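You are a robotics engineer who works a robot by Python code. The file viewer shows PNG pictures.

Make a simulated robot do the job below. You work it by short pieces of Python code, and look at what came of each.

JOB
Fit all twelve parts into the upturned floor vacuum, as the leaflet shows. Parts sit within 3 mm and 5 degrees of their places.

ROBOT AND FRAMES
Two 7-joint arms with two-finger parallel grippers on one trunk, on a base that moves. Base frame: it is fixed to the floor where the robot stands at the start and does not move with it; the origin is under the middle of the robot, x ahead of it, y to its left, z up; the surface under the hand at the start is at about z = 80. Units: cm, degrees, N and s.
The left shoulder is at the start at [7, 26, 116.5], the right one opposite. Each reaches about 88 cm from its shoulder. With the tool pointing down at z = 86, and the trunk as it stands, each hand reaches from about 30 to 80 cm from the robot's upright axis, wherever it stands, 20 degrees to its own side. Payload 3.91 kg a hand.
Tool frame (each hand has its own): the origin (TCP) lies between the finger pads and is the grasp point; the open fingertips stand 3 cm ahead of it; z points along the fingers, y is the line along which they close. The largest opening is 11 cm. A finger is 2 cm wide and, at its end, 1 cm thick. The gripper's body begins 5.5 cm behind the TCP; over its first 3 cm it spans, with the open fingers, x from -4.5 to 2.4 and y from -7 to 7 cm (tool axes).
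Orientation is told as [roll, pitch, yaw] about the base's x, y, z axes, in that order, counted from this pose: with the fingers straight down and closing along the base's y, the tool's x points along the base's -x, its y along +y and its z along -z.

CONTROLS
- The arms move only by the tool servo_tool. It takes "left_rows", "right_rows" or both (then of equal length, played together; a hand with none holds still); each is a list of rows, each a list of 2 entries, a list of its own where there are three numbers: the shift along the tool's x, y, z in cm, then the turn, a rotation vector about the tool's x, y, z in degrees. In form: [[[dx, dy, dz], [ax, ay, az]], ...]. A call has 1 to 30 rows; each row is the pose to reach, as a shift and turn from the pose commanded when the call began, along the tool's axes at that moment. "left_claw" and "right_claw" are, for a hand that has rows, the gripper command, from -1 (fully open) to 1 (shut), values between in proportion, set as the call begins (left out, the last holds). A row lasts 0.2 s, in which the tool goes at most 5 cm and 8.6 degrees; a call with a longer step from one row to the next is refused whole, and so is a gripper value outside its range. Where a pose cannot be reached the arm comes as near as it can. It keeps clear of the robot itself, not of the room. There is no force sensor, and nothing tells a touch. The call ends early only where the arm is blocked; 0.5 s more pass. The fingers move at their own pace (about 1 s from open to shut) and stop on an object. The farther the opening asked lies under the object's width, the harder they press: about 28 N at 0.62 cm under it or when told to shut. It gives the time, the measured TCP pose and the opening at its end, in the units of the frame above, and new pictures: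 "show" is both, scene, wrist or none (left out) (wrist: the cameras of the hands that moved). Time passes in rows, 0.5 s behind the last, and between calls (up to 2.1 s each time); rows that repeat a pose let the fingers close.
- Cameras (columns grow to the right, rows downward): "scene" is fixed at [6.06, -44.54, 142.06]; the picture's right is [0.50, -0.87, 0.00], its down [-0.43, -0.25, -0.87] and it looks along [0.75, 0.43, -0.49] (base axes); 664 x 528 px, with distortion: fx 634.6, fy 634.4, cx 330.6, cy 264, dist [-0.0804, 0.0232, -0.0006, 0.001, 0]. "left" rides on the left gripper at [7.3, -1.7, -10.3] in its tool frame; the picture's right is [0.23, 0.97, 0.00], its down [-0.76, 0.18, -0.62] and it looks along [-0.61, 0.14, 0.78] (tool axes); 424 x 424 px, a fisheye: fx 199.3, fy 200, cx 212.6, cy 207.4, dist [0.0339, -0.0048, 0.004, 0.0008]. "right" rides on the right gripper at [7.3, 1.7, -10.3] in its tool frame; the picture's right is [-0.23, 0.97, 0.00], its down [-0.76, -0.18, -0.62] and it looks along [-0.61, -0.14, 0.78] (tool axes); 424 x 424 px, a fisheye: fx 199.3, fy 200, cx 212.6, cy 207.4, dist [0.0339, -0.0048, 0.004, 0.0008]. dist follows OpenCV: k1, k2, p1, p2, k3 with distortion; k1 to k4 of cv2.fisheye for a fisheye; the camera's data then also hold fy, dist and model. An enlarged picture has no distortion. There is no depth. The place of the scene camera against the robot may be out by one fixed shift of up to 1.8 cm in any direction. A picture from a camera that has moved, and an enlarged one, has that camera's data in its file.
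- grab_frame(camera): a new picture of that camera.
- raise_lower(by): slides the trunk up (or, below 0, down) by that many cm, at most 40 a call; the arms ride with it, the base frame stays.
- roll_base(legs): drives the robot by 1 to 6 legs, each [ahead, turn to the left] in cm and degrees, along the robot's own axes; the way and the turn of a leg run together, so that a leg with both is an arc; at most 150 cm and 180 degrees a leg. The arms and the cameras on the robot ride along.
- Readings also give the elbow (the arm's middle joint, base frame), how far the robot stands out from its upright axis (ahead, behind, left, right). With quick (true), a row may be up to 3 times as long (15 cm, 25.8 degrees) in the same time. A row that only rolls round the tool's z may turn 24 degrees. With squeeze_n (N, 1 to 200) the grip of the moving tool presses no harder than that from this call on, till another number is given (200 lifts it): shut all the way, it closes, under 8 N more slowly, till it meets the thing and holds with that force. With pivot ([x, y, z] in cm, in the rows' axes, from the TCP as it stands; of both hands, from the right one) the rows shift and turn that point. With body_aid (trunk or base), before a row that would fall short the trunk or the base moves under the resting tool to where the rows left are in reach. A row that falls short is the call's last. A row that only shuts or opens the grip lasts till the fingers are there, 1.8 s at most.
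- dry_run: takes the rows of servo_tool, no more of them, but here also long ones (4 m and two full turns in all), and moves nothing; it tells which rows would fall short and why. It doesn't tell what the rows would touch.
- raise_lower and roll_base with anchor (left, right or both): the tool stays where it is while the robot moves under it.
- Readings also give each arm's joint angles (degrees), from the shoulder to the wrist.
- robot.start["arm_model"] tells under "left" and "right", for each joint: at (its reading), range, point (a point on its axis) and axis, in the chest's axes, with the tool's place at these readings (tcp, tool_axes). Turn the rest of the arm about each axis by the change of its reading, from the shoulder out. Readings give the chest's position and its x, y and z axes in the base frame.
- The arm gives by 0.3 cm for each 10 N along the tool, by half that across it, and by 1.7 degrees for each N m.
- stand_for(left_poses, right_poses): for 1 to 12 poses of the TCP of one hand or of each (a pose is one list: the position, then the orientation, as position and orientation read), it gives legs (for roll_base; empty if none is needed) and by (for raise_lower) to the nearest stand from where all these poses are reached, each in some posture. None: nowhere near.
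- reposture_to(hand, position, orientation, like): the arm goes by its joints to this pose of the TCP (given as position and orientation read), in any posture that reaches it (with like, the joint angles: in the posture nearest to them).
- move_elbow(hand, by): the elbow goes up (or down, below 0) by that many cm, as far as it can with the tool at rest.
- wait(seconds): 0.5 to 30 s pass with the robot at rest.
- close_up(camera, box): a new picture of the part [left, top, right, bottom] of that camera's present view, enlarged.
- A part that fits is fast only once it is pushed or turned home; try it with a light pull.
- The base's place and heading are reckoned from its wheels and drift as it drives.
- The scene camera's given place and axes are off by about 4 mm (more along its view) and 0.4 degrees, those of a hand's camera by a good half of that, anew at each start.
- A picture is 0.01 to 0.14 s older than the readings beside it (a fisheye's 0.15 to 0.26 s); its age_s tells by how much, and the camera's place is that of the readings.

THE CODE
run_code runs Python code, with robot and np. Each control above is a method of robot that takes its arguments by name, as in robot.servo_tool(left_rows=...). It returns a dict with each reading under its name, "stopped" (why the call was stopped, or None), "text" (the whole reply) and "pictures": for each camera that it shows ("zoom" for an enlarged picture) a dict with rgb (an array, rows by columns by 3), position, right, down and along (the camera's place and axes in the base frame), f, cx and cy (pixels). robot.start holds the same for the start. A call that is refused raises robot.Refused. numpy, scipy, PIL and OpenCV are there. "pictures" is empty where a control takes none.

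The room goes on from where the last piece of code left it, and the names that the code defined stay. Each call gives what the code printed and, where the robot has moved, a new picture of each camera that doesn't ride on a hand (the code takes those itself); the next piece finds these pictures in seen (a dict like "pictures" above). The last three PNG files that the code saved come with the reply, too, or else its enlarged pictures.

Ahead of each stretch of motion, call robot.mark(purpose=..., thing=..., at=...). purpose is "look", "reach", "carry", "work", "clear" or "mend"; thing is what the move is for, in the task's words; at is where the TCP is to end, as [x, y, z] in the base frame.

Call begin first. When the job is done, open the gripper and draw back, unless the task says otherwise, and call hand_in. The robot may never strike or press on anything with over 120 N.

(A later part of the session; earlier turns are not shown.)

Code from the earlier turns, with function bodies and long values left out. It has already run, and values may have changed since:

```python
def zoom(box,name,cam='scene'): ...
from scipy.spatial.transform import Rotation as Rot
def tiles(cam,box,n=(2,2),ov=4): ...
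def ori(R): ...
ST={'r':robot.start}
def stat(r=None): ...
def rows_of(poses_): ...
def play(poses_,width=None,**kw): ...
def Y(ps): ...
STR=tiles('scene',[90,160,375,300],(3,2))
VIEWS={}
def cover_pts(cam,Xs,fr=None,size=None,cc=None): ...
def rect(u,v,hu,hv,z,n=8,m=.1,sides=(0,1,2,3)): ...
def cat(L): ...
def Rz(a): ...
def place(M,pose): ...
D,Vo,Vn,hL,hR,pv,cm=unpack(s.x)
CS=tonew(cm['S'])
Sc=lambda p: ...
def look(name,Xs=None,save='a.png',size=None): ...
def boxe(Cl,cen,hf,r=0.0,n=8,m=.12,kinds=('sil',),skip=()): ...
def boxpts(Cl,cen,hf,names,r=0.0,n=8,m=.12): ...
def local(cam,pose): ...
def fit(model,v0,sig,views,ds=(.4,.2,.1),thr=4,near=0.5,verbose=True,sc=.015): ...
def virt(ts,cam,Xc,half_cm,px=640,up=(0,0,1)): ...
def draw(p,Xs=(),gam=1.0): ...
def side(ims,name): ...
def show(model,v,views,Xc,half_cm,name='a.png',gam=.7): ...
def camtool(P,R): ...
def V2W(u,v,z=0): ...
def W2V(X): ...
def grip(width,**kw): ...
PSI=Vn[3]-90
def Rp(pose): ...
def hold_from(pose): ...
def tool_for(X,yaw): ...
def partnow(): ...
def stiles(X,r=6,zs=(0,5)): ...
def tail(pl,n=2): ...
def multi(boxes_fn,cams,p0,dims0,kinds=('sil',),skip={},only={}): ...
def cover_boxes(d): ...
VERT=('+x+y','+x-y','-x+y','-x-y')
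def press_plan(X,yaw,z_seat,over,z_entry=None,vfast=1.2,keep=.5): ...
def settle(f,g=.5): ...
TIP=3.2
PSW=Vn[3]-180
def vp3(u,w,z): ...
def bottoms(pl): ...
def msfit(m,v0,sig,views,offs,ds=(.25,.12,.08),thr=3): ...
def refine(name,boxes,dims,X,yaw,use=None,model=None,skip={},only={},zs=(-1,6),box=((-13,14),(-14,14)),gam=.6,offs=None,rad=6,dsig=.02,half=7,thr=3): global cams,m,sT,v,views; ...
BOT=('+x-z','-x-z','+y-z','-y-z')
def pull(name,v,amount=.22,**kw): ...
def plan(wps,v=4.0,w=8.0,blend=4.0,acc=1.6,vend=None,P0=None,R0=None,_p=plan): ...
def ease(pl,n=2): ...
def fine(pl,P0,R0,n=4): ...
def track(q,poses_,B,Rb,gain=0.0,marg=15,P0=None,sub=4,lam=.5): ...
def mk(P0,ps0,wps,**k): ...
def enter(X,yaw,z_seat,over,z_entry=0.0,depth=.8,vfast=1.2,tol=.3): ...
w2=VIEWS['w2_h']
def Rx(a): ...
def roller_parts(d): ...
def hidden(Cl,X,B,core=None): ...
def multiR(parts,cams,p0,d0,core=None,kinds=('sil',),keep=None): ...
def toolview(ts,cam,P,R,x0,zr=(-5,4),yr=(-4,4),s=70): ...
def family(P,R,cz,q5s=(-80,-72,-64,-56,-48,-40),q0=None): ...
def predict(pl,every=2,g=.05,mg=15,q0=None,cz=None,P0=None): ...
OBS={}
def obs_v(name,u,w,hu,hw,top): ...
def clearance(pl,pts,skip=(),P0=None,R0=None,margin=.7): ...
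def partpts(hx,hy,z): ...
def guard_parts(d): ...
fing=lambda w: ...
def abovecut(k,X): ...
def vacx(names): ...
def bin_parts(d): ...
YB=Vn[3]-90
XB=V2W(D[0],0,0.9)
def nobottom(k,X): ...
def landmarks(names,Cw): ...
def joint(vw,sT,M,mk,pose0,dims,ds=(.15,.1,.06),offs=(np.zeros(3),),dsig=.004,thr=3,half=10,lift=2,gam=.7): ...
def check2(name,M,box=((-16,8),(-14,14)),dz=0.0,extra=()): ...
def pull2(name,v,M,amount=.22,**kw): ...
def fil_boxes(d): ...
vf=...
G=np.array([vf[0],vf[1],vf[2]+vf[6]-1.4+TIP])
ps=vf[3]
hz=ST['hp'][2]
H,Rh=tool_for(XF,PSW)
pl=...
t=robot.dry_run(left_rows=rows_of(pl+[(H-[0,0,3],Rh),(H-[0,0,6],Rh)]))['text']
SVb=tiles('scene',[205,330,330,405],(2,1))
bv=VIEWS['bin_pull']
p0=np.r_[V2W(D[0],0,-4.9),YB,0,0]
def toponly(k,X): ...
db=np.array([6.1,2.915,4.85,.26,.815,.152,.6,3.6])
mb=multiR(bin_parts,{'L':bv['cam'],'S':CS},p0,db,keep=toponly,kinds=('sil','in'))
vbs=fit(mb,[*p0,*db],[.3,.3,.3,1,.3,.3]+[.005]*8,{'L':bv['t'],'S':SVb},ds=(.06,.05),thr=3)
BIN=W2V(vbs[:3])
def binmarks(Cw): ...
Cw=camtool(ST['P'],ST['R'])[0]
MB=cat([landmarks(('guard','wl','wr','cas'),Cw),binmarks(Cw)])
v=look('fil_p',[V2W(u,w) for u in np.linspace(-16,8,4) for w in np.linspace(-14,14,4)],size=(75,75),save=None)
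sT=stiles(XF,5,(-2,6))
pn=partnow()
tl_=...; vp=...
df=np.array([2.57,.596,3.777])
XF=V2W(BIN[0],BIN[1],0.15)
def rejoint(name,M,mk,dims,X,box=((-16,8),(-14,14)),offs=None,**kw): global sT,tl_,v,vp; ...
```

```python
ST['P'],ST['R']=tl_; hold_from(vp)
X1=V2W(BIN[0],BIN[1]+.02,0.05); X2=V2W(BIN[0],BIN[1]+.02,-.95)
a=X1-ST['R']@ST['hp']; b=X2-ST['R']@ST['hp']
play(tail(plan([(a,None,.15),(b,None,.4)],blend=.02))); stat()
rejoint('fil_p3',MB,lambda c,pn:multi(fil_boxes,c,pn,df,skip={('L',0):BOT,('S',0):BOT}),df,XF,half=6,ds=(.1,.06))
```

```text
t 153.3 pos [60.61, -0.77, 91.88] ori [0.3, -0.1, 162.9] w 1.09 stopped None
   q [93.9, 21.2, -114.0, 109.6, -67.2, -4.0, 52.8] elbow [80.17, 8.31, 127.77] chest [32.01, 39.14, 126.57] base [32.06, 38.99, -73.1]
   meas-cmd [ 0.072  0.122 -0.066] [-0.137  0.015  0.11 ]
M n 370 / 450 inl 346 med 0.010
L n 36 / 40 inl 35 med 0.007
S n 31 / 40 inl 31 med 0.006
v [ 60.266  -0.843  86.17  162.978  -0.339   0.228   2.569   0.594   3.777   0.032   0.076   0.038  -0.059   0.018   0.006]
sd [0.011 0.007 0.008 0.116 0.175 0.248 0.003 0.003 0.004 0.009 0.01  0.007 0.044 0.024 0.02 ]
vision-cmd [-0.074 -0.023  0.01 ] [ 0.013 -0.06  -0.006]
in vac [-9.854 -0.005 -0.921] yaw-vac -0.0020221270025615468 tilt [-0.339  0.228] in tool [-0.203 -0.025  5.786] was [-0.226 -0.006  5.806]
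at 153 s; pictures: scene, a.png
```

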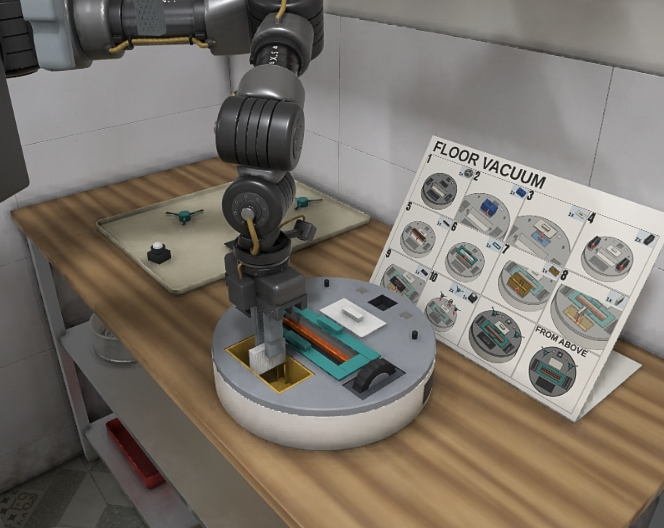

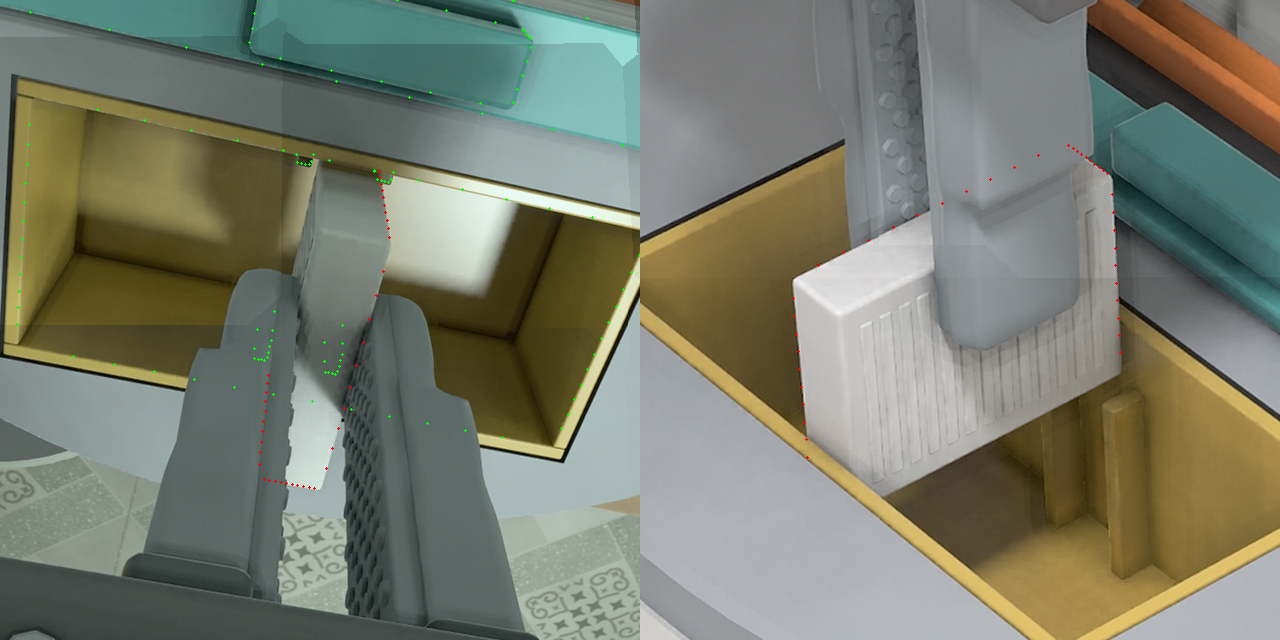

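```python
ST['P']=tl_[0]; ST['R']=tl_[1]; hold_from(vp)
robot.mark(purpose='work',thing='filter',at=(ST['P']-[0,0,3.7]).tolist())
b=ST['P']+Rz(Vn[3])@[.02,.01,0]
play(plan([(b-[0,0,1.05],None,.4)])); stat()
lag=ST['r']['left_position'][2]-ST['P'][2]; print(lag); assert lag<.3
play(tail(plan([(b-[0,0,3.35],None,1.2),(b-[0,0,3.71+.55],None,.4)],blend=.05))); stat()
Cw=camtool(ST['P'],ST['R'])[0]; MB=landmarks(('guard','wl','wr','cas'),Cw)
v=check2('fil_in',MB)
sT1=stiles(XB,7,(-2,2))
side([draw(virt(v['t'],v['cam'],XB-[0,0,2],6),[],gam=.7),draw(virt(sT1,CS,XB-[0,0,2],6),[],gam=.7)],'b.png')
```

```text
t 154.4 pos [60.62, -0.76, 90.83] ori [0.3, -0.1, 162.9] w 1.09 stopped None
   q [93.5, 20.7, -115.9, 108.8, -65.3, -4.6, 52.2] elbow [79.95, 8.12, 127.37] chest [32.0, 39.14, 126.57] base [32.06, 38.99, -73.1]
   meas-cmd [ 0.134  0.152 -0.076] [-0.15   0.076  0.116]
-0.07625215014897435
t 155.9 pos [60.55, -0.71, 88.15] ori [0.4, 0.0, 162.9] w 1.09 stopped None
   q [90.3, 20.2, -116.8, 106.1, -63.9, -7.2, 50.2] elbow [79.57, 8.08, 125.41] chest [32.07, 39.29, 126.59] base [32.06, 38.99, -73.1]
   meas-cmd [0.064 0.202 0.454] [-0.275  0.009  0.116]
inliers 258 of 364 vision-cmd [0.052 0.015 0.602] [-0.319 -0.093  0.007]
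part by hand [-9.77   0.006 -4.58 ] cmd [-9.834  0.005 -5.181]
at 156 s; pictures: scene, b.png
```

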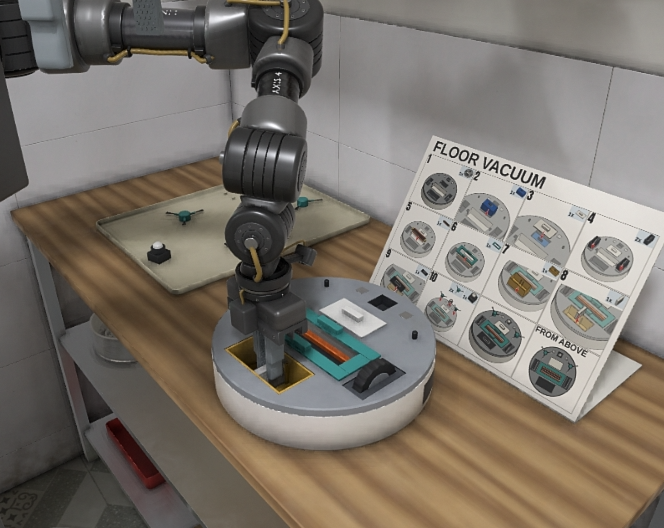

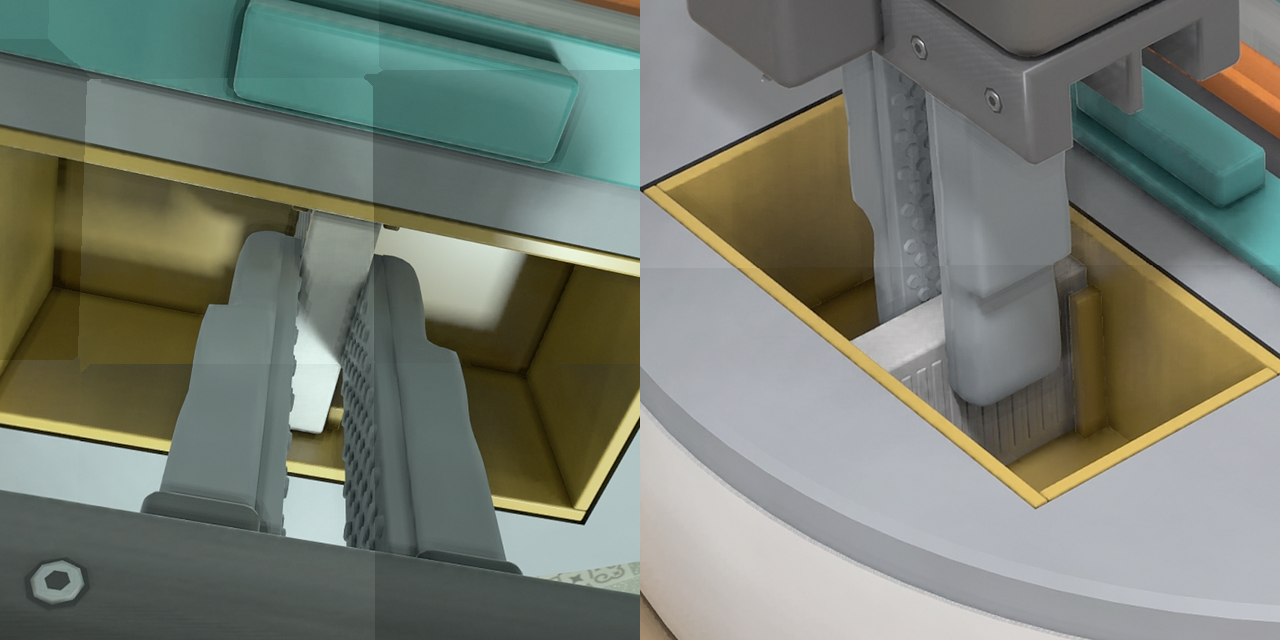

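```python
v=pull2('fil_pull',v,MB,amount=.18)
cams={'L':w2['cam'],'S':CS}; views={'L':w2['t'],'S':STR}
p0=[97.1,29.1,80.25,-18.8]; dl0=[6.1,2.9,.8,.28,2.5,.6,.9]
m=multi(cover_boxes,cams,p0,dl0,skip={('L',0):VERT,('S',0):VERT})
vl=msfit(m,[*p0,*dl0,0,0],[1,1,.02,3,.3,.3,.3,.1,.3,.2,.3,.3,.3],views,[np.array([a,b,0]) for a in(-.3,0,.3) for b in (-.3,0,.3)],ds=(.3,.15,.07))
show(m,vl,views,vl[:3]+[0,0,1],7.5,gam=.6)
draw(virt(STR,CS,vl[:3]+[-5,2,.5],3,700),gam=.5).save('b.png')
```

```text
t 156.8 pos [60.64, -0.79, 88.31] ori [0.2, 0.0, 162.8] w 1.09 stopped None
   q [90.4, 20.3, -116.6, 106.3, -64.1, -6.9, 50.3] elbow [79.54, 8.21, 125.64] chest [32.17, 39.2, 126.46] base [32.06, 38.99, -73.1]
   meas-cmd [ 0.154  0.122 -0.168] [-0.084 -0.049  0.015]
inliers 251 of 364 vision-cmd [ 0.04  -0.056 -0.146] [-0.085 -0.1    0.023]
part by hand [-9.767 -0.042 -4.545] cmd [-9.834  0.005 -4.399]
L n 65 / 70 inl 58 med 0.006
S n 69 / 70 inl 68 med 0.004
v [ 96.739  29.168  80.248 -18.608   6.211   3.067   0.278   0.099   2.469   0.562   1.014  -0.196   0.631]
sd [0.021 0.01  0.02  0.06  0.009 0.008 0.036 0.014 0.005 0.006 0.01  0.007 0.033]
at 157 s; pictures: scene, a.png, b.png
```

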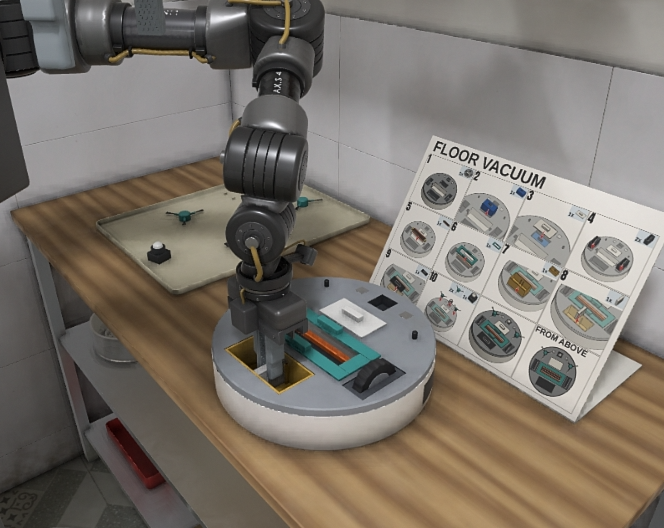

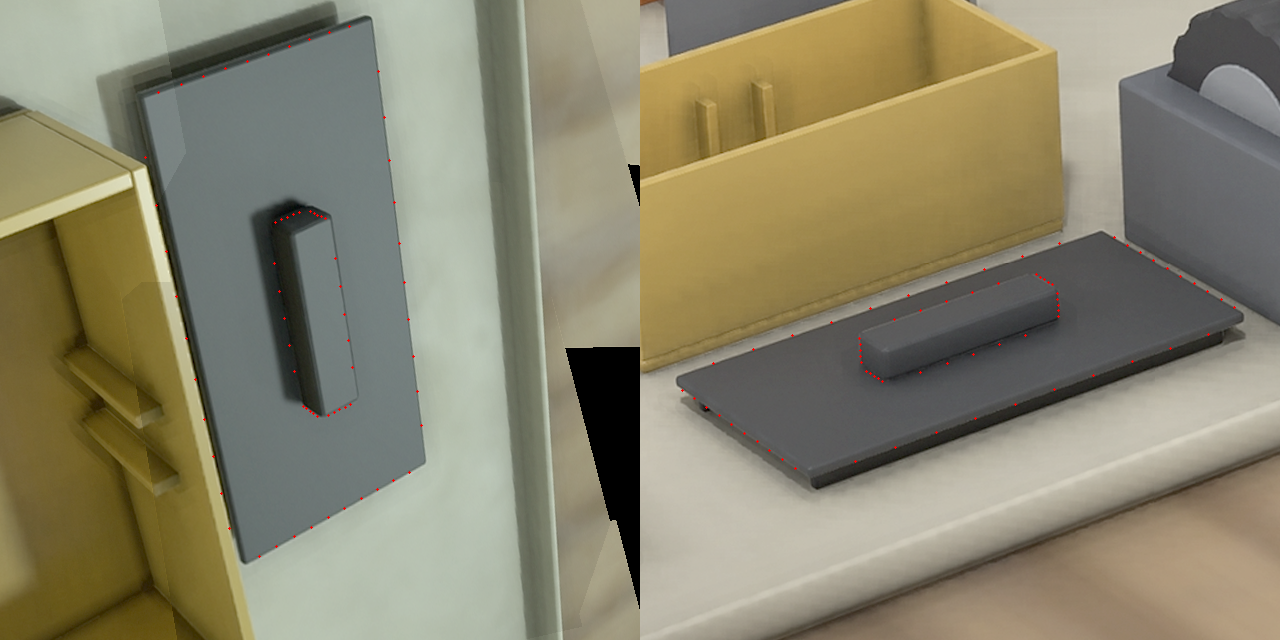

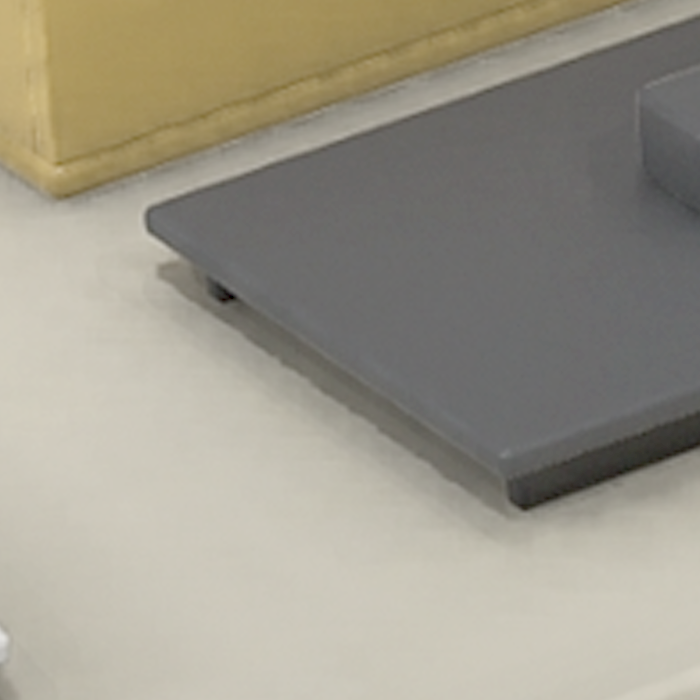

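```python
robot.mark(purpose='clear',thing='filter',at=(ST['P']+[0,0,5]).tolist())
grip(2.6); stat()
Hl=np.array([97.0,29.2,88.3]); robot.mark(purpose='reach',thing='bin lid',at=[97,29.2,84.4])
pl=ease(plan([(ST['P']+[0,0,4.4],None,2.5),(V2W(2.5,5,6.6),None),(np.array([86,16,91.5]),None),(Hl,Y(-198.6))],blend=4),3)
predict(pl+plan([(Hl-[0,0,4],None)],P0=Hl,R0=Y(-198.6)),every=3); clearance(pl,fing(2.6),skip=('vac',)); t=robot.dry_run(left_rows=rows_of(pl+[(Hl-[0,0,4],Y(-198.6))]))['text']; print(len(pl),t); assert 'every row' in t
```

```text
t 157.4 pos [60.57, -0.81, 88.41] ori [0.2, 0.0, 162.8] w 2.61 stopped None
   q [90.5, 20.3, -116.6, 106.4, -64.2, -6.8, 50.4] elbow [79.48, 8.14, 125.32] chest [32.16, 39.19, 126.48] base [32.06, 38.99, -73.1]
   meas-cmd [ 0.084  0.102 -0.068] [-0.084 -0.049  0.015]
0 [60. -1. 90.] [  92.   20. -116.  107.  -65.   -6.   51.] elb ex 72.9 z 126.3 clr 17.5 e 0.00
3 [68. -0. 93.] [  97.   31. -117.  110.  -66.   -2.   43.] elb ex 76.7 z 129.5 clr 12.5 e 0.01
6 [78.  5. 93.] [ 100.   47. -121.  114.  -65.   -4.   30.] elb ex 80.4 z 129.5 clr 10.0 e 0.02
9 [85. 15. 92.] [ 101.   66. -125.  120.  -66.   -8.   17.] elb ex 80.9 z 128.2 clr 10.7 e 0.02
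12 [92. 24. 90.] [ 103.   84. -128.  116.  -66.   -9.   -6.] elb ex 77.7 z 126.1 clr 14.3 e 0.02
15 [97. 29. 88.] [ 103.   93. -129.  109.  -66.   -9.  -21.] elb ex 74.8 z 124.7 clr 17.2 e 0.00
18 [97. 29. 88.] [ 103.   93. -129.  109.  -66.   -9.  -21.] elb ex 74.6 z 124.7 clr 17.3 e 0.00
21 [97. 29. 84.] [  98.   89. -134.  106.  -55.   -9.  -22.] elb ex 75.9 z 124.7 clr 16.5 e 0.00
21 [97. 29. 84.] [  98.   89. -134.  106.  -55.   -9.  -22.] elb ex 75.9 z 124.7 clr 16.5 e 0.00
clear {'lid': 3.0, 'tab1': 1.5, 'tab2': 1.8}
19 every row is in reach
at 157 s; pictures: scene
```

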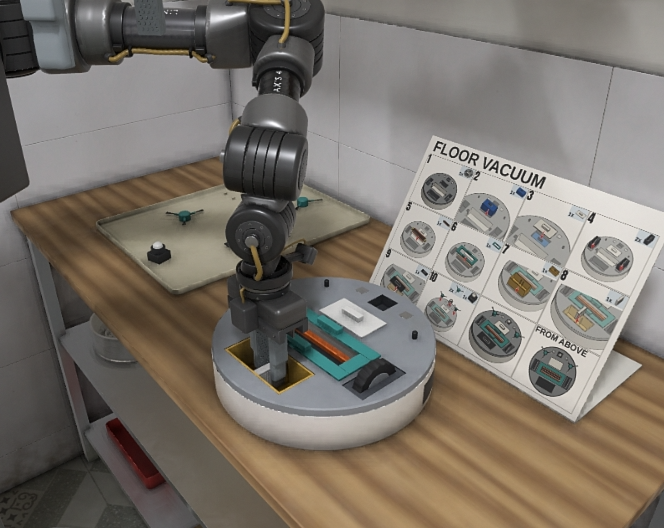

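```python
play(pl); stat()
v=look('lid_h',[(x,y,z) for x in (86,102,122) for y in (20,36,54) for z in (80.5,82)],size=(75,75)); print(len(v['t']))
settle(v['fr'],.5); v['cam']=camtool(ST['P'],ST['R'])
SL=cover_pts('scene',[(x,y,z) for x in (89,105) for y in (22,36) for z in (80,83)],cc=Sc)
cams={'L':v['cam'],'S':CS}; views={'L':v['t'],'S':SL}
p0=[97.0,29.2,80.25,-18.6]; dl0=[6.1,2.9,.8,.28,2.45,.58,.9]
m=multi(cover_boxes,cams,p0,dl0,skip={('L',0):VERT,('S',0):VERT})
vl=msfit(m,[*p0,*dl0,0,0],[1,1,.02,3,.1,.1,.15,.03,.1,.05,.1,.2,.2],views,[np.array([a,b,0]) for a in(-.2,0,.2) for b in (-.2,0,.2)],ds=(.2,.12,.07))
show(m,vl,views,vl[:3]+[0,0,1],7.5,'b.png',gam=.6)
SVf=tiles('scene',[205,330,330,405],(2,1))
p0=np.r_[V2W(BIN[0],BIN[1],-4.58),PSW,0,0]
mf=multi(fil_boxes,{'S':CS},p0,df,only={('S',0):['+y+z','-y+z','-x+z','-x+y']})
vq=fit(mf,[*p0,*df],[.1,.1,.3,1,.3,.3,.001,.001,.001],{'S':SVf},ds=(.1,.06),thr=3); print('filter in vac',W2V(vq[:3]))
draw(virt(SVf,CS,XB-[0,0,2],6),[mf(vq,'S')[1]],gam=.7).save('c.png')
```

```text
t 161.3 pos [97.02, 29.54, 88.03] ori [0.3, -0.2, 161.5] w 2.61 stopped None
   q [97.3, 93.7, -123.3, 109.0, -65.4, -8.4, -21.9] elbow [95.36, 50.54, 124.74] chest [32.2, 39.22, 126.43] base [32.06, 38.99, -73.1]
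   meas-cmd [ 0.02  0.34 -0.27] [-0.221  0.285  0.101]
20
est-cmd [-0.144  0.496 -0.216] [-0.145  0.213  0.058]
L n 50 / 70 inl 44 med 0.004
S n 69 / 70 inl 69 med 0.002
v [ 97.058  29.165  80.245 -18.656   6.214   3.051   0.503   0.475   2.472   0.558   1.018  -0.013   0.309]
sd [0.011 0.004 0.02  0.066 0.008 0.009 0.033 0.012 0.006 0.004 0.009 0.008 0.024]
S n 32 / 40 inl 32 med 0.007
v [  60.296   -0.89    82.539 -196.886   -0.323    0.005    2.57     0.596    3.777]
sd [0.078 0.059 0.075 0.383 0.285 0.279 0.001 0.001 0.001]
filter in vac [-9.812 -0.042 -4.552]
at 161 s; pictures: scene, a.png, b.png, c.png
```

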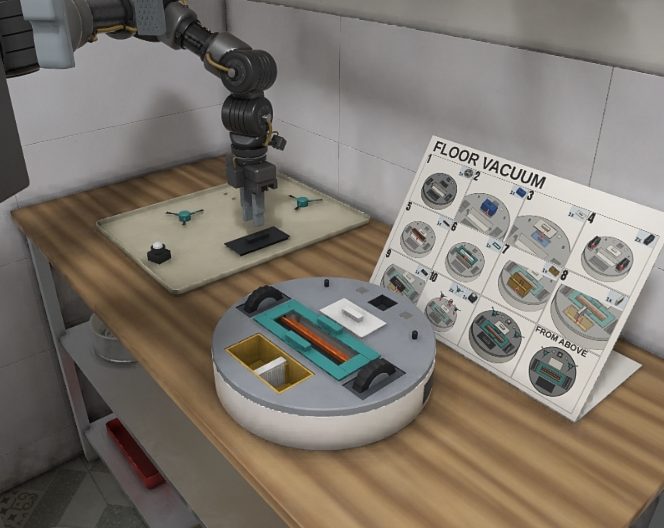

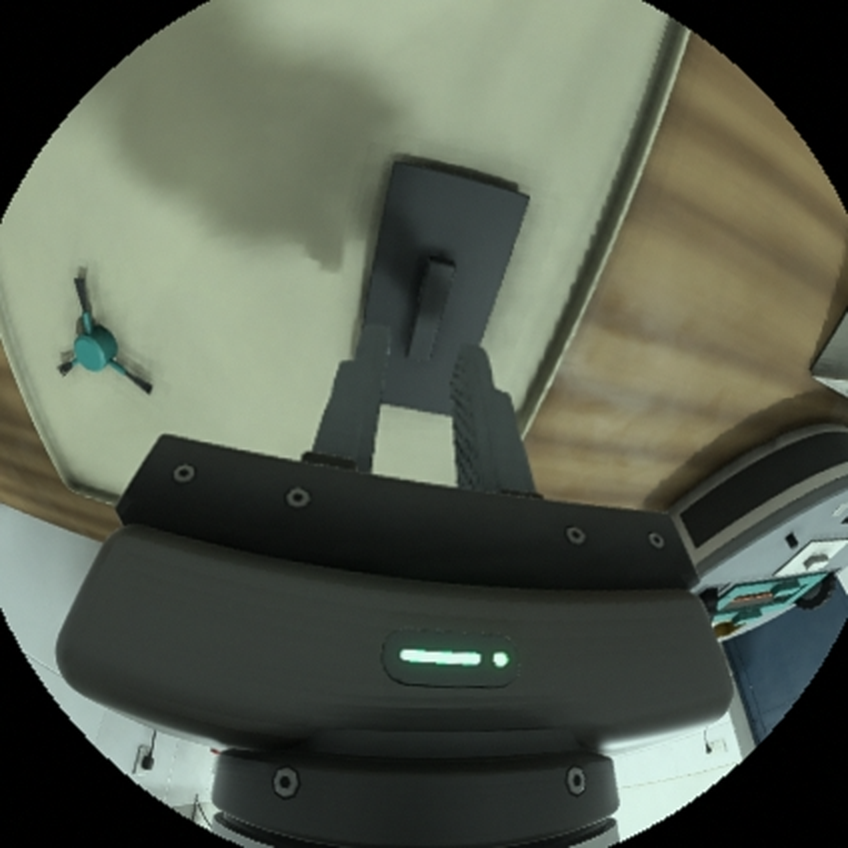

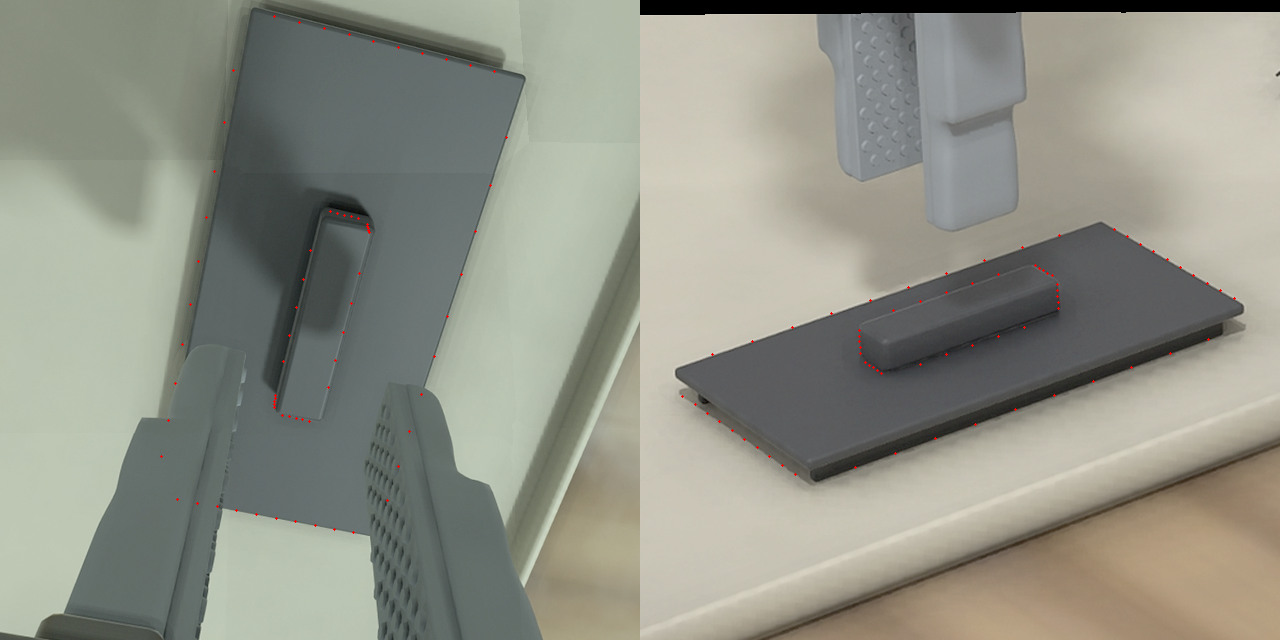

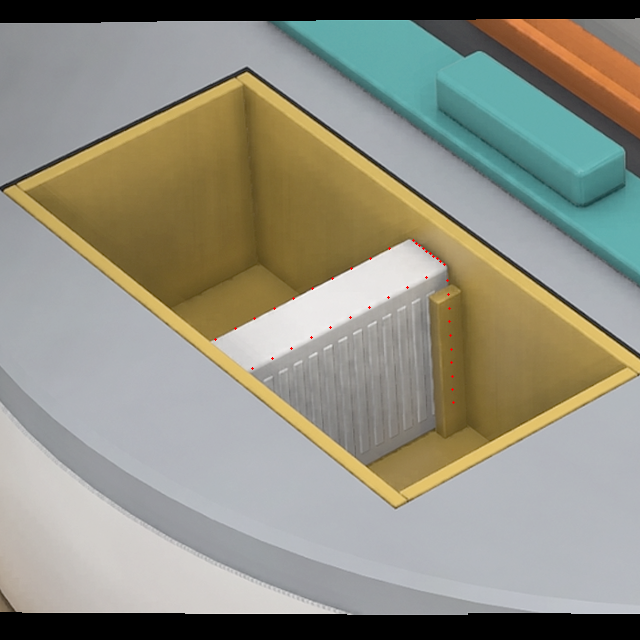

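```python
m=multi(cover_boxes,cams,p0:=[97.0,29.15,80.25,-18.65],dl0,skip={('L',0):VERT,('S',0):VERT+BOT,('L',1):BOT})
vl=msfit(m,[*p0,*dl0,0,0],[1,1,.02,3,.05,.05,.2,.01,.1,.05,.1,.2,.2],views,[np.array([a,b,c]) for a in(-.15,0,.15) for b in (-.15,0,.15) for c in (0,)],ds=(.12,.07))
show(m,vl,views,vl[:3]+[0,0,1],7.5,'b.png',gam=.6)
```

```text
L n 49 / 60 inl 45 med 0.003
S n 49 / 50 inl 48 med 0.007
v [ 97.219  29.086  80.25  -18.704   6.168   2.947   0.785   0.28    2.478   0.582   0.964   0.137   0.047]
sd [0.015 0.004 0.02  0.076 0.011 0.008 0.039 0.01  0.006 0.006 0.01  0.009 0.031]
at 161 s; pictures: b.png
```

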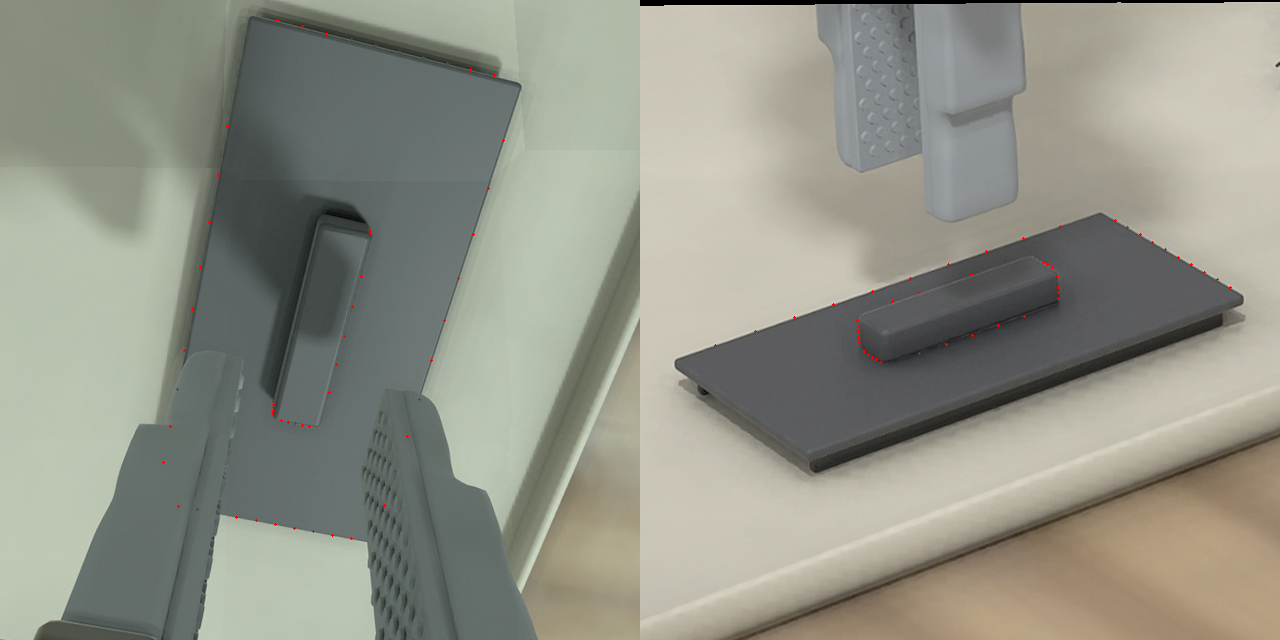

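```python
dl=np.array([6.1,2.91,.8,.28,2.46,.58,.92])
m=multi(cover_boxes,{'L':v['cam']},vl[:4],dl,skip={('L',0):VERT,('L',1):BOT})
vl2=fit(m,[*vl[:4],*dl],[1,1,.4,3,.002,.002,.001,.01,.02,.02,.05],{'L':v['t']},ds=(.1,.06),thr=3)
G=np.array([vl2[0],vl2[1],vl2[2]+dl[2]+TIP+.05]); ps=vl2[3]-180; print(G)
play(plan([(G,Y(ps))],v=1.5)); 
grip(0); stat()
hold_from(np.r_[vl2[:3],ps]); hz=ST['hp'][2]; del OBS['lid']
XL=V2W(BIN[0],BIN[1],0.6); H,Rh=tool_for(XL,PSI)
pl=ease(plan([(G+[-.5,-.5,4],None,2.0),(vp3(8,24,1.5),Y(-178)),(vp3(3,14,3.6),Y(-155)),(vp3(-4,5,3.5),Y(-128)),(vp3(BIN[0],0,2.4),Rh),(H,None,1.0)],blend=3),3)
predict(pl,every=3); clearance(pl,partpts(6.1,2.9,0)); t=robot.dry_run(left_rows=rows_of(pl+[(H-[0,0,2],Rh)]))['text']; print(len(pl),t)
```

```text
L n 50 / 60 inl 48 med 0.002
v [ 97.301  29.08   80.434 -18.705   6.1     2.91    0.8     0.28    2.458   0.574   0.911]
sd [0.006 0.004 0.012 0.08  0.002 0.002 0.001 0.01  0.012 0.006 0.026]
[97.301 29.08  84.484]
t 163.6 pos [97.45, 29.15, 84.36] ori [0.2, -0.2, 161.5] w 1.11 stopped None
   q [91.8, 89.4, -127.7, 104.4, -54.9, -8.1, -23.1] elbow [96.19, 48.13, 124.76] chest [32.19, 39.19, 126.43] base [32.06, 38.99, -73.1]
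   meas-cmd [ 0.149  0.07  -0.124] [-0.126  0.253  0.205]
0 [97. 29. 86.] [  93.   90. -126.  106.  -58.   -9.  -22.] elb ex 75.7 z 124.8 clr 16.6 e 0.00
3 [92. 24. 90.] [  98.   85. -121.  117.  -68.  -10.    2.] elb ex 77.3 z 125.6 clr 14.9 e 0.02
6 [84. 16. 93.] [  99.   69. -119.  125.  -71.   -9.   40.] elb ex 80.7 z 127.4 clr 11.6 e 0.01
9 [76.  9. 95.] [  99.   50. -116.  123.  -71.   -5.   80.] elb ex 80.8 z 129.1 clr 10.0 e 0.01
12 [68.  3. 95.] [  97.   35. -113.  117.  -71.   -3.  114.] elb ex 77.9 z 129.1 clr 11.9 e 0.01
15 [61. -1. 94.] [  94.   22. -110.  111.  -71.   -3.  142.] elb ex 73.8 z 128.0 clr 15.7 e 0.01
18 [60. -1. 92.] [  92.   21. -112.  109.  -70.   -4.  143.] elb ex 73.3 z 126.8 clr 16.8 e 0.00
20 [60. -1. 92.] [  92.   21. -112.  109.  -69.   -4.  143.] elb ex 73.2 z 126.8 clr 16.8 e 0.00
clear {'vac': 0.3, 'tyreL': -0.2, 'tab1': 1.3}
21 every row is in reach
at 164 s; pictures: scene
```

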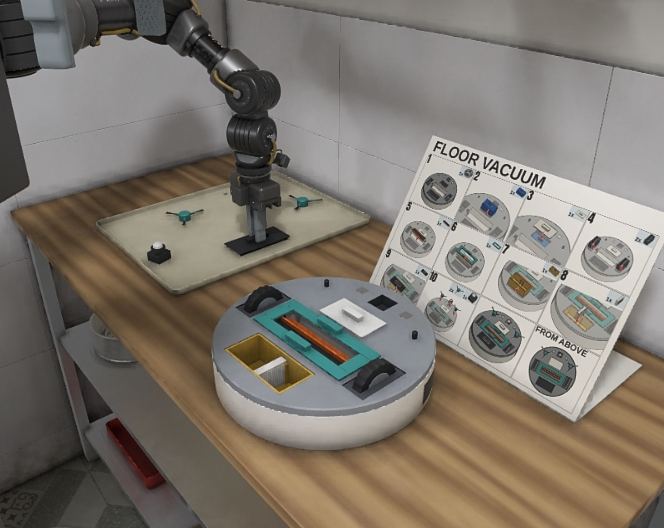

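```python
pl=ease(plan([(G+[-.5,-.5,4],None,2.0),(vp3(7,21,3.3),Y(-172)),(vp3(3,13,3.7),Y(-152)),(vp3(-4,4,3.5),Y(-126)),(vp3(BIN[0],0,2.4),Rh),(H,None,1.0)],blend=3),3)
predict(pl,every=0); clearance(pl,partpts(6.1,2.9,0)); t=robot.dry_run(left_rows=rows_of(pl+[(H-[0,0,2],Rh)]))['text']; print(len(pl),t); assert 'every row' in t
```

```text
9 [77.  8. 95.] [  99.   51. -116.  122.  -71.   -5.   78.] elb ex 80.9 z 129.2 clr 9.9 e 0.01
20 [60. -1. 92.] [  92.   21. -112.  109.  -70.   -4.  143.] elb ex 73.3 z 126.8 clr 16.9 e 0.00
clear {'vac': 0.3, 'tyreL': 0.7, 'tab1': 1.3}
21 every row is in reach
at 164 s; pictures: scene
```

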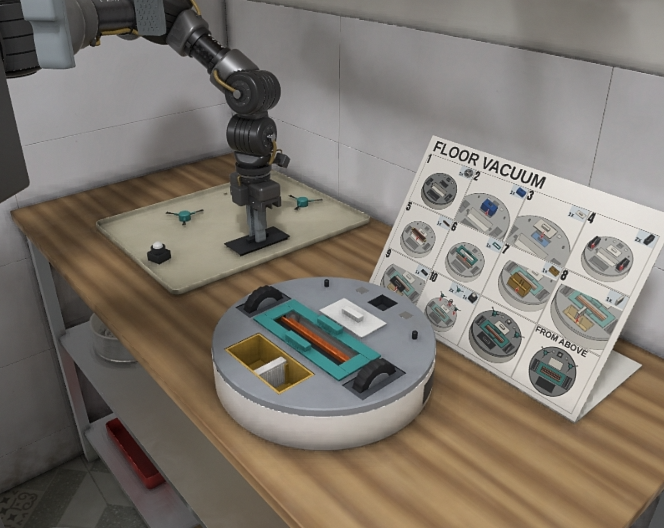

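```python
robot.mark(purpose='carry',thing='bin lid',at=(H-[0,0,1.15]).tolist())
play(pl); stat()
Cw=camtool(ST['P'],ST['R'])[0]; ML=landmarks(('guard','wl','cas'),Cw)
v=look('lid_p',[V2W(u,w) for u in np.linspace(-16,14,4) for w in np.linspace(-14,14,4)],size=(75,75),save=None)
sT=stiles(XL,7,(-1,3)); pn=partnow()
mkl=lambda c,pn:multi(cover_boxes,c,pn,dl,skip={('L',0):VERT+BOT,('S',0):VERT+BOT,('L',1):BOT},only={('S',0):['+y+z','-y-z','+x-z','-x+z']})
print(multi(cover_boxes,{'S':CS},pn,dl).names)
vp,tl_=joint(v,sT,ML,lambda c:mkl(c,pn),pn,dl,offs=[np.zeros(3),np.array([0,-.15,0]),np.array([0,.15,0]),np.array([.15,0,0]),np.array([-.15,0,0]),np.array([0,0,-.15]),np.array([0,0,.15])],dsig=[.01,.01,.001,.01,.01,.01,.01],half=9,lift=1,gam=.6)
```

```text
t 167.9 pos [60.32, -1.01, 91.67] ori [0.1, 0.1, -107.2] w 1.11 stopped None
   q [91.5, 21.8, -109.8, 108.9, -71.3, -4.9, 142.0] elbow [80.29, 8.44, 126.26] chest [31.99, 39.09, 126.08] base [32.06, 38.99, -73.1]
   meas-cmd [ 0.019 -0.159 -0.071] [ 0.066 -0.125 -0.18 ]
{'S': [['+y+z', '-y-z', '+x-z', '-x+z', '+x+y', '-x-y'], ['+y+z', '-y-z', '+x-z', '-x+z', '+x+y', '-x-y']]}
M n 240 / 303 inl 223 med 0.007
L n 36 / 50 inl 35 med 0.004
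S n 52 / 70 inl 48 med 0.004
v [  60.32    -1.066   87.622 -107.073   -0.27     0.11     6.115    2.957    0.8      0.275    2.483    0.604    0.905    0.057    0.039    0.136   -0.046
   -0.117   -0.201]
sd [0.005 0.006 0.007 0.061 0.143 0.067 0.007 0.004 0.001 0.008 0.007 0.006 0.008 0.008 0.011 0.008 0.032 0.027 0.018]
vision-cmd [ 0.076 -0.112 -0.089] [ 0.031 -0.218 -0.085]
in vac [-9.738 -0.202  0.531] yaw-vac -0.053140034546530046 tilt [-0.27  0.11] in tool [-0.122 -0.039  4.029] was [0.   0.   4.05]
at 168 s; pictures: scene, a.png
```

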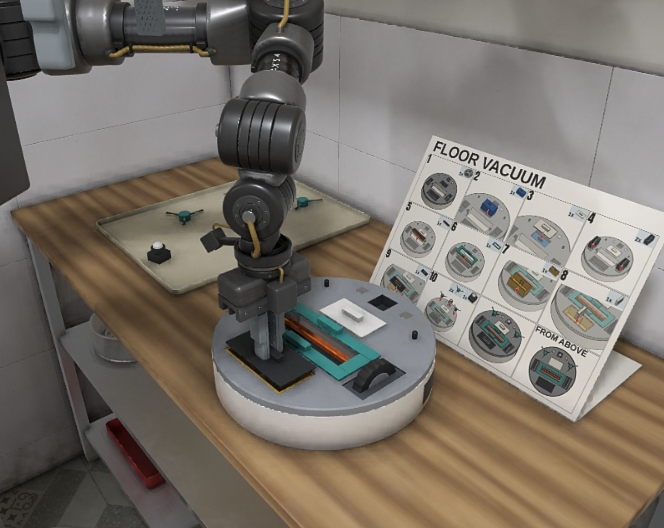

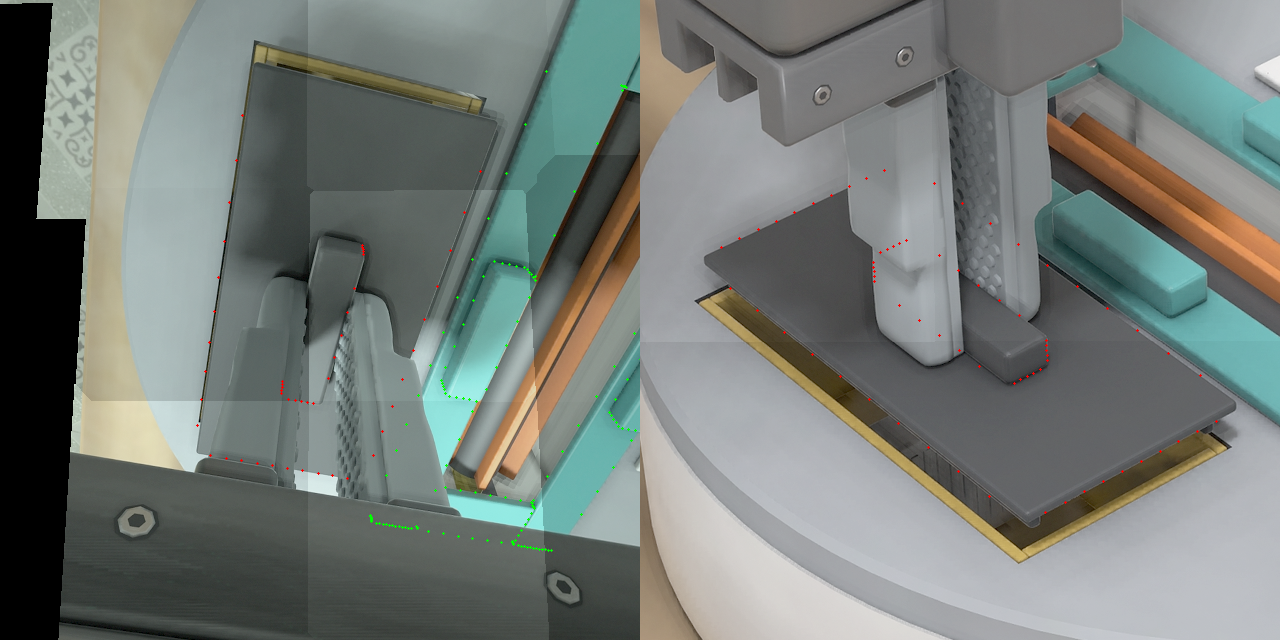

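```python
import inspect
print(vp, tl_)
print(ST['P'],ST['R'])
print(XL,BIN,dl)
zoom([505,320,615,415],'a.png')
```

```text
[  60.32    -1.066   87.622 -107.073   -0.27     0.11 ] (array([60.377, -0.963, 91.652]), array([[ 0.294,  0.956,  0.004],
       [ 0.956, -0.294,  0.001],
       [ 0.002,  0.003, -1.   ]]))
[60.301 -0.851 91.741] [[ 0.293  0.956  0.   ]
 [ 0.956 -0.293  0.   ]
 [ 0.     0.    -1.   ]]
[60.301 -0.851 87.691] [-9.818 -0.002 -4.877] [6.1  2.91 0.8  0.28 2.46 0.58 0.92]
at 168 s; pictures: a.png
```

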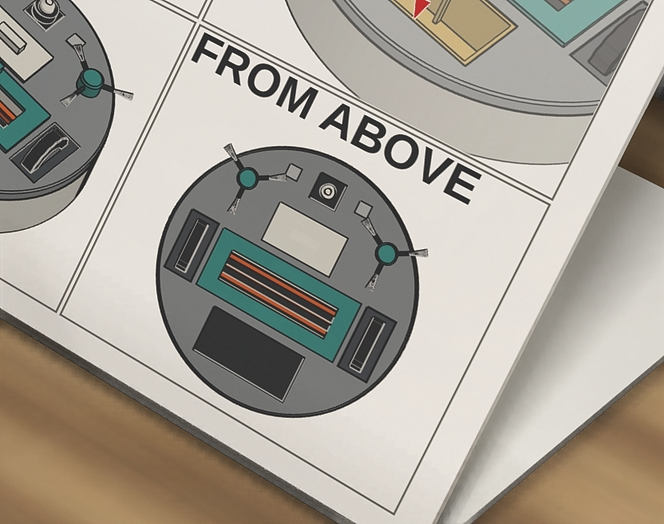

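```python
vp2=vp.copy(); vp2[:3]+=V2W(.02,0,0)-V2W(0,0,0)
ST0=(ST['P'].copy(),ST['R'].copy())
# lid pose relative to the true tool pose
ST['hp']=tl_[1].T@(vp2[:3]-tl_[0]); ST['hR']=tl_[1].T@Rp(vp2)
print('in-hand',ST['hp'],'true-cmd',tl_[0]-ST['P'])
ST['P'],ST['R']=tl_
print(W2V(partnow()[:3]))
X=np.r_[XL[:2],Vn[2]+.18]
P,R=tool_for(X,PSI); print(P,P-ST['P'],np.degrees(Rot.from_matrix(R@ST['R'].T).as_rotvec()))
robot.mark(purpose='carry',thing='black bin lid',at=[float(x) for x in P])
play(tail(plan([(P,R)],v=.3))); stat()
rejoint('lid_p2',ML,mkl,dl,XL,box=((-16,14),(-14,14)))
```

```text
in-hand [-0.122 -0.019  4.029] true-cmd [ 0.076 -0.112 -0.089]
[-9.718 -0.202  0.531]
[60.323 -0.729 91.3  ] [-0.054  0.234 -0.352] [-0.185 -0.226  0.053]
t 168.8 pos [60.52, -0.86, 91.31] ori [0.1, 0.0, -106.7] w 1.11 stopped None
   q [91.1, 21.9, -109.9, 109.1, -71.2, -5.4, 142.6] elbow [80.38, 8.66, 125.65] chest [32.02, 39.1, 126.08] base [32.06, 38.99, -73.1]
   meas-cmd [ 0.197 -0.131  0.01 ] [0.123 0.35  0.352]
M n 237 / 303 inl 220 med 0.008
L n 42 / 50 inl 41 med 0.012
S n 48 / 70 inl 43 med 0.005
v [  60.315   -0.889   87.356 -107.085    0.028    0.122    6.101    2.925    0.8      0.281    2.465    0.592    0.919    0.083    0.107   -0.01    -0.139
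    0.222    0.049]
sd [0.006 0.006 0.007 0.07  0.138 0.056 0.004 0.003 0.004 0.004 0.004 0.003 0.004 0.008 0.011 0.008 0.033 0.027 0.018]
vision-cmd [ 0.029 -0.054  0.057] [ 0.153  0.193 -0.099]
in vac [-9.794 -0.035  0.265] yaw-vac -0.06448476074490372 tilt [0.028 0.122] in tool [-0.117 -0.021  4.   ] was [-0.122 -0.019  4.029]
at 169 s; pictures: scene, a.png
```

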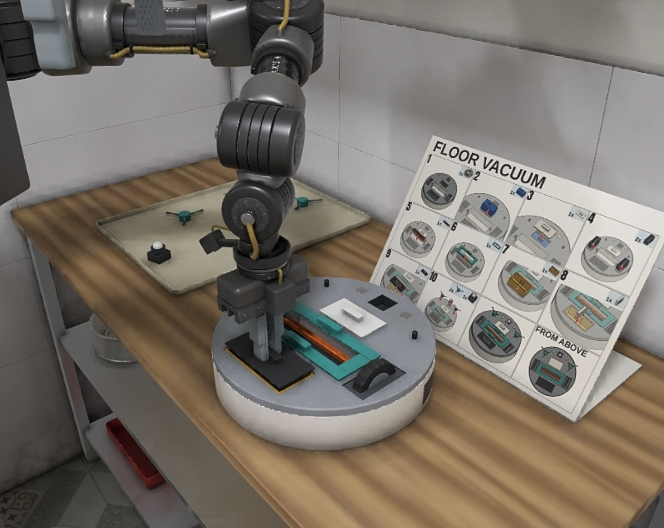

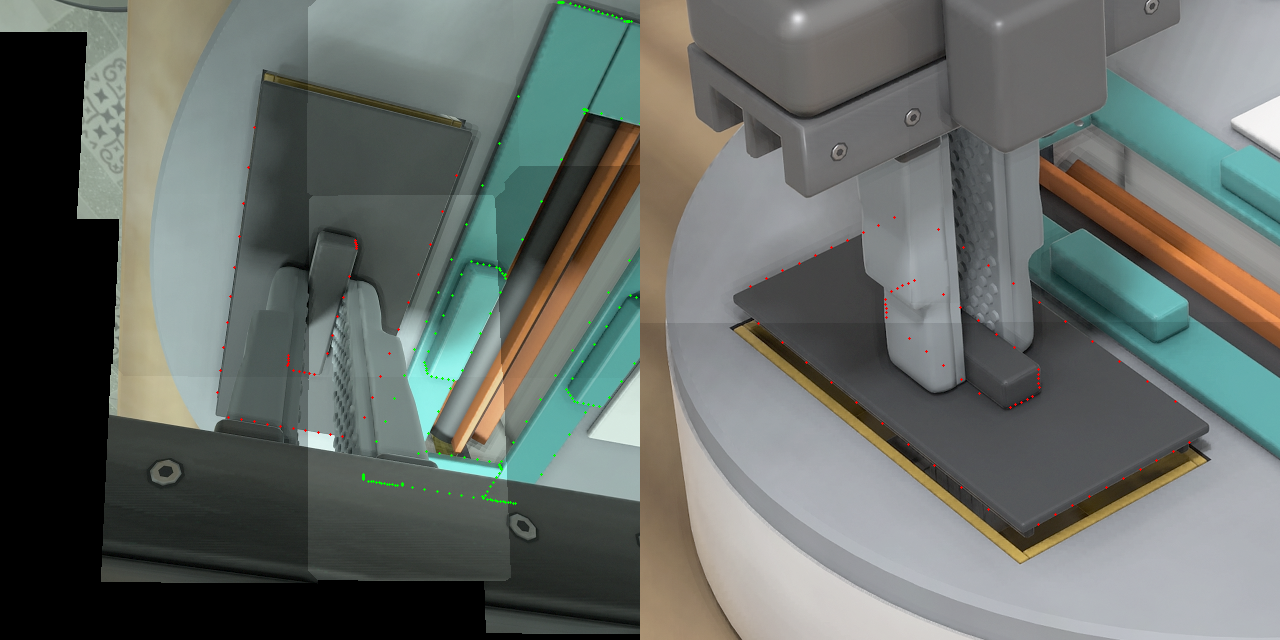

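```python
ST['P'],ST['R']=tl_; hold_from(vp)
pl=press_plan(XL,PSI,-.55,.65)
print(len(pl),pl[-1][0])
robot.mark(purpose='work',thing='black bin lid',at=[float(x) for x in pl[-1][0]])
play(tail(pl)); stat()
v=check2('lid_pr',ML,box=((-16,14),(-14,14)))
sT=stiles(XL,5,(-2,6)); show(virt(sT,CS,XL,8),'a.png') if False else side([virt(v['t'],v['cam'],XL,10)[0] if False else draw(virt(v['t'],v['cam'],XL,10),[]),draw(virt(sT,CS,XL,8),[])],'a.png')
```

```text
4 [60.342 -0.737 89.891]
t 170.2 pos [60.48, -0.7, 90.48] ori [0.1, 0.0, -106.8] w 1.11 stopped None
   q [90.2, 21.5, -111.3, 108.0, -69.6, -6.3, 141.7] elbow [80.17, 8.57, 125.49] chest [32.0, 39.14, 126.53] base [32.06, 38.99, -73.1]
   meas-cmd [0.138 0.037 0.589] [0.079 0.094 0.287]
inliers 201 of 303 vision-cmd [-0.02   0.025  0.646] [0.008 0.027 0.295]
part by hand [-9.846  0.015 -0.554] cmd [-9.818 -0.002 -1.2  ]
at 170 s; pictures: scene, a.png
```

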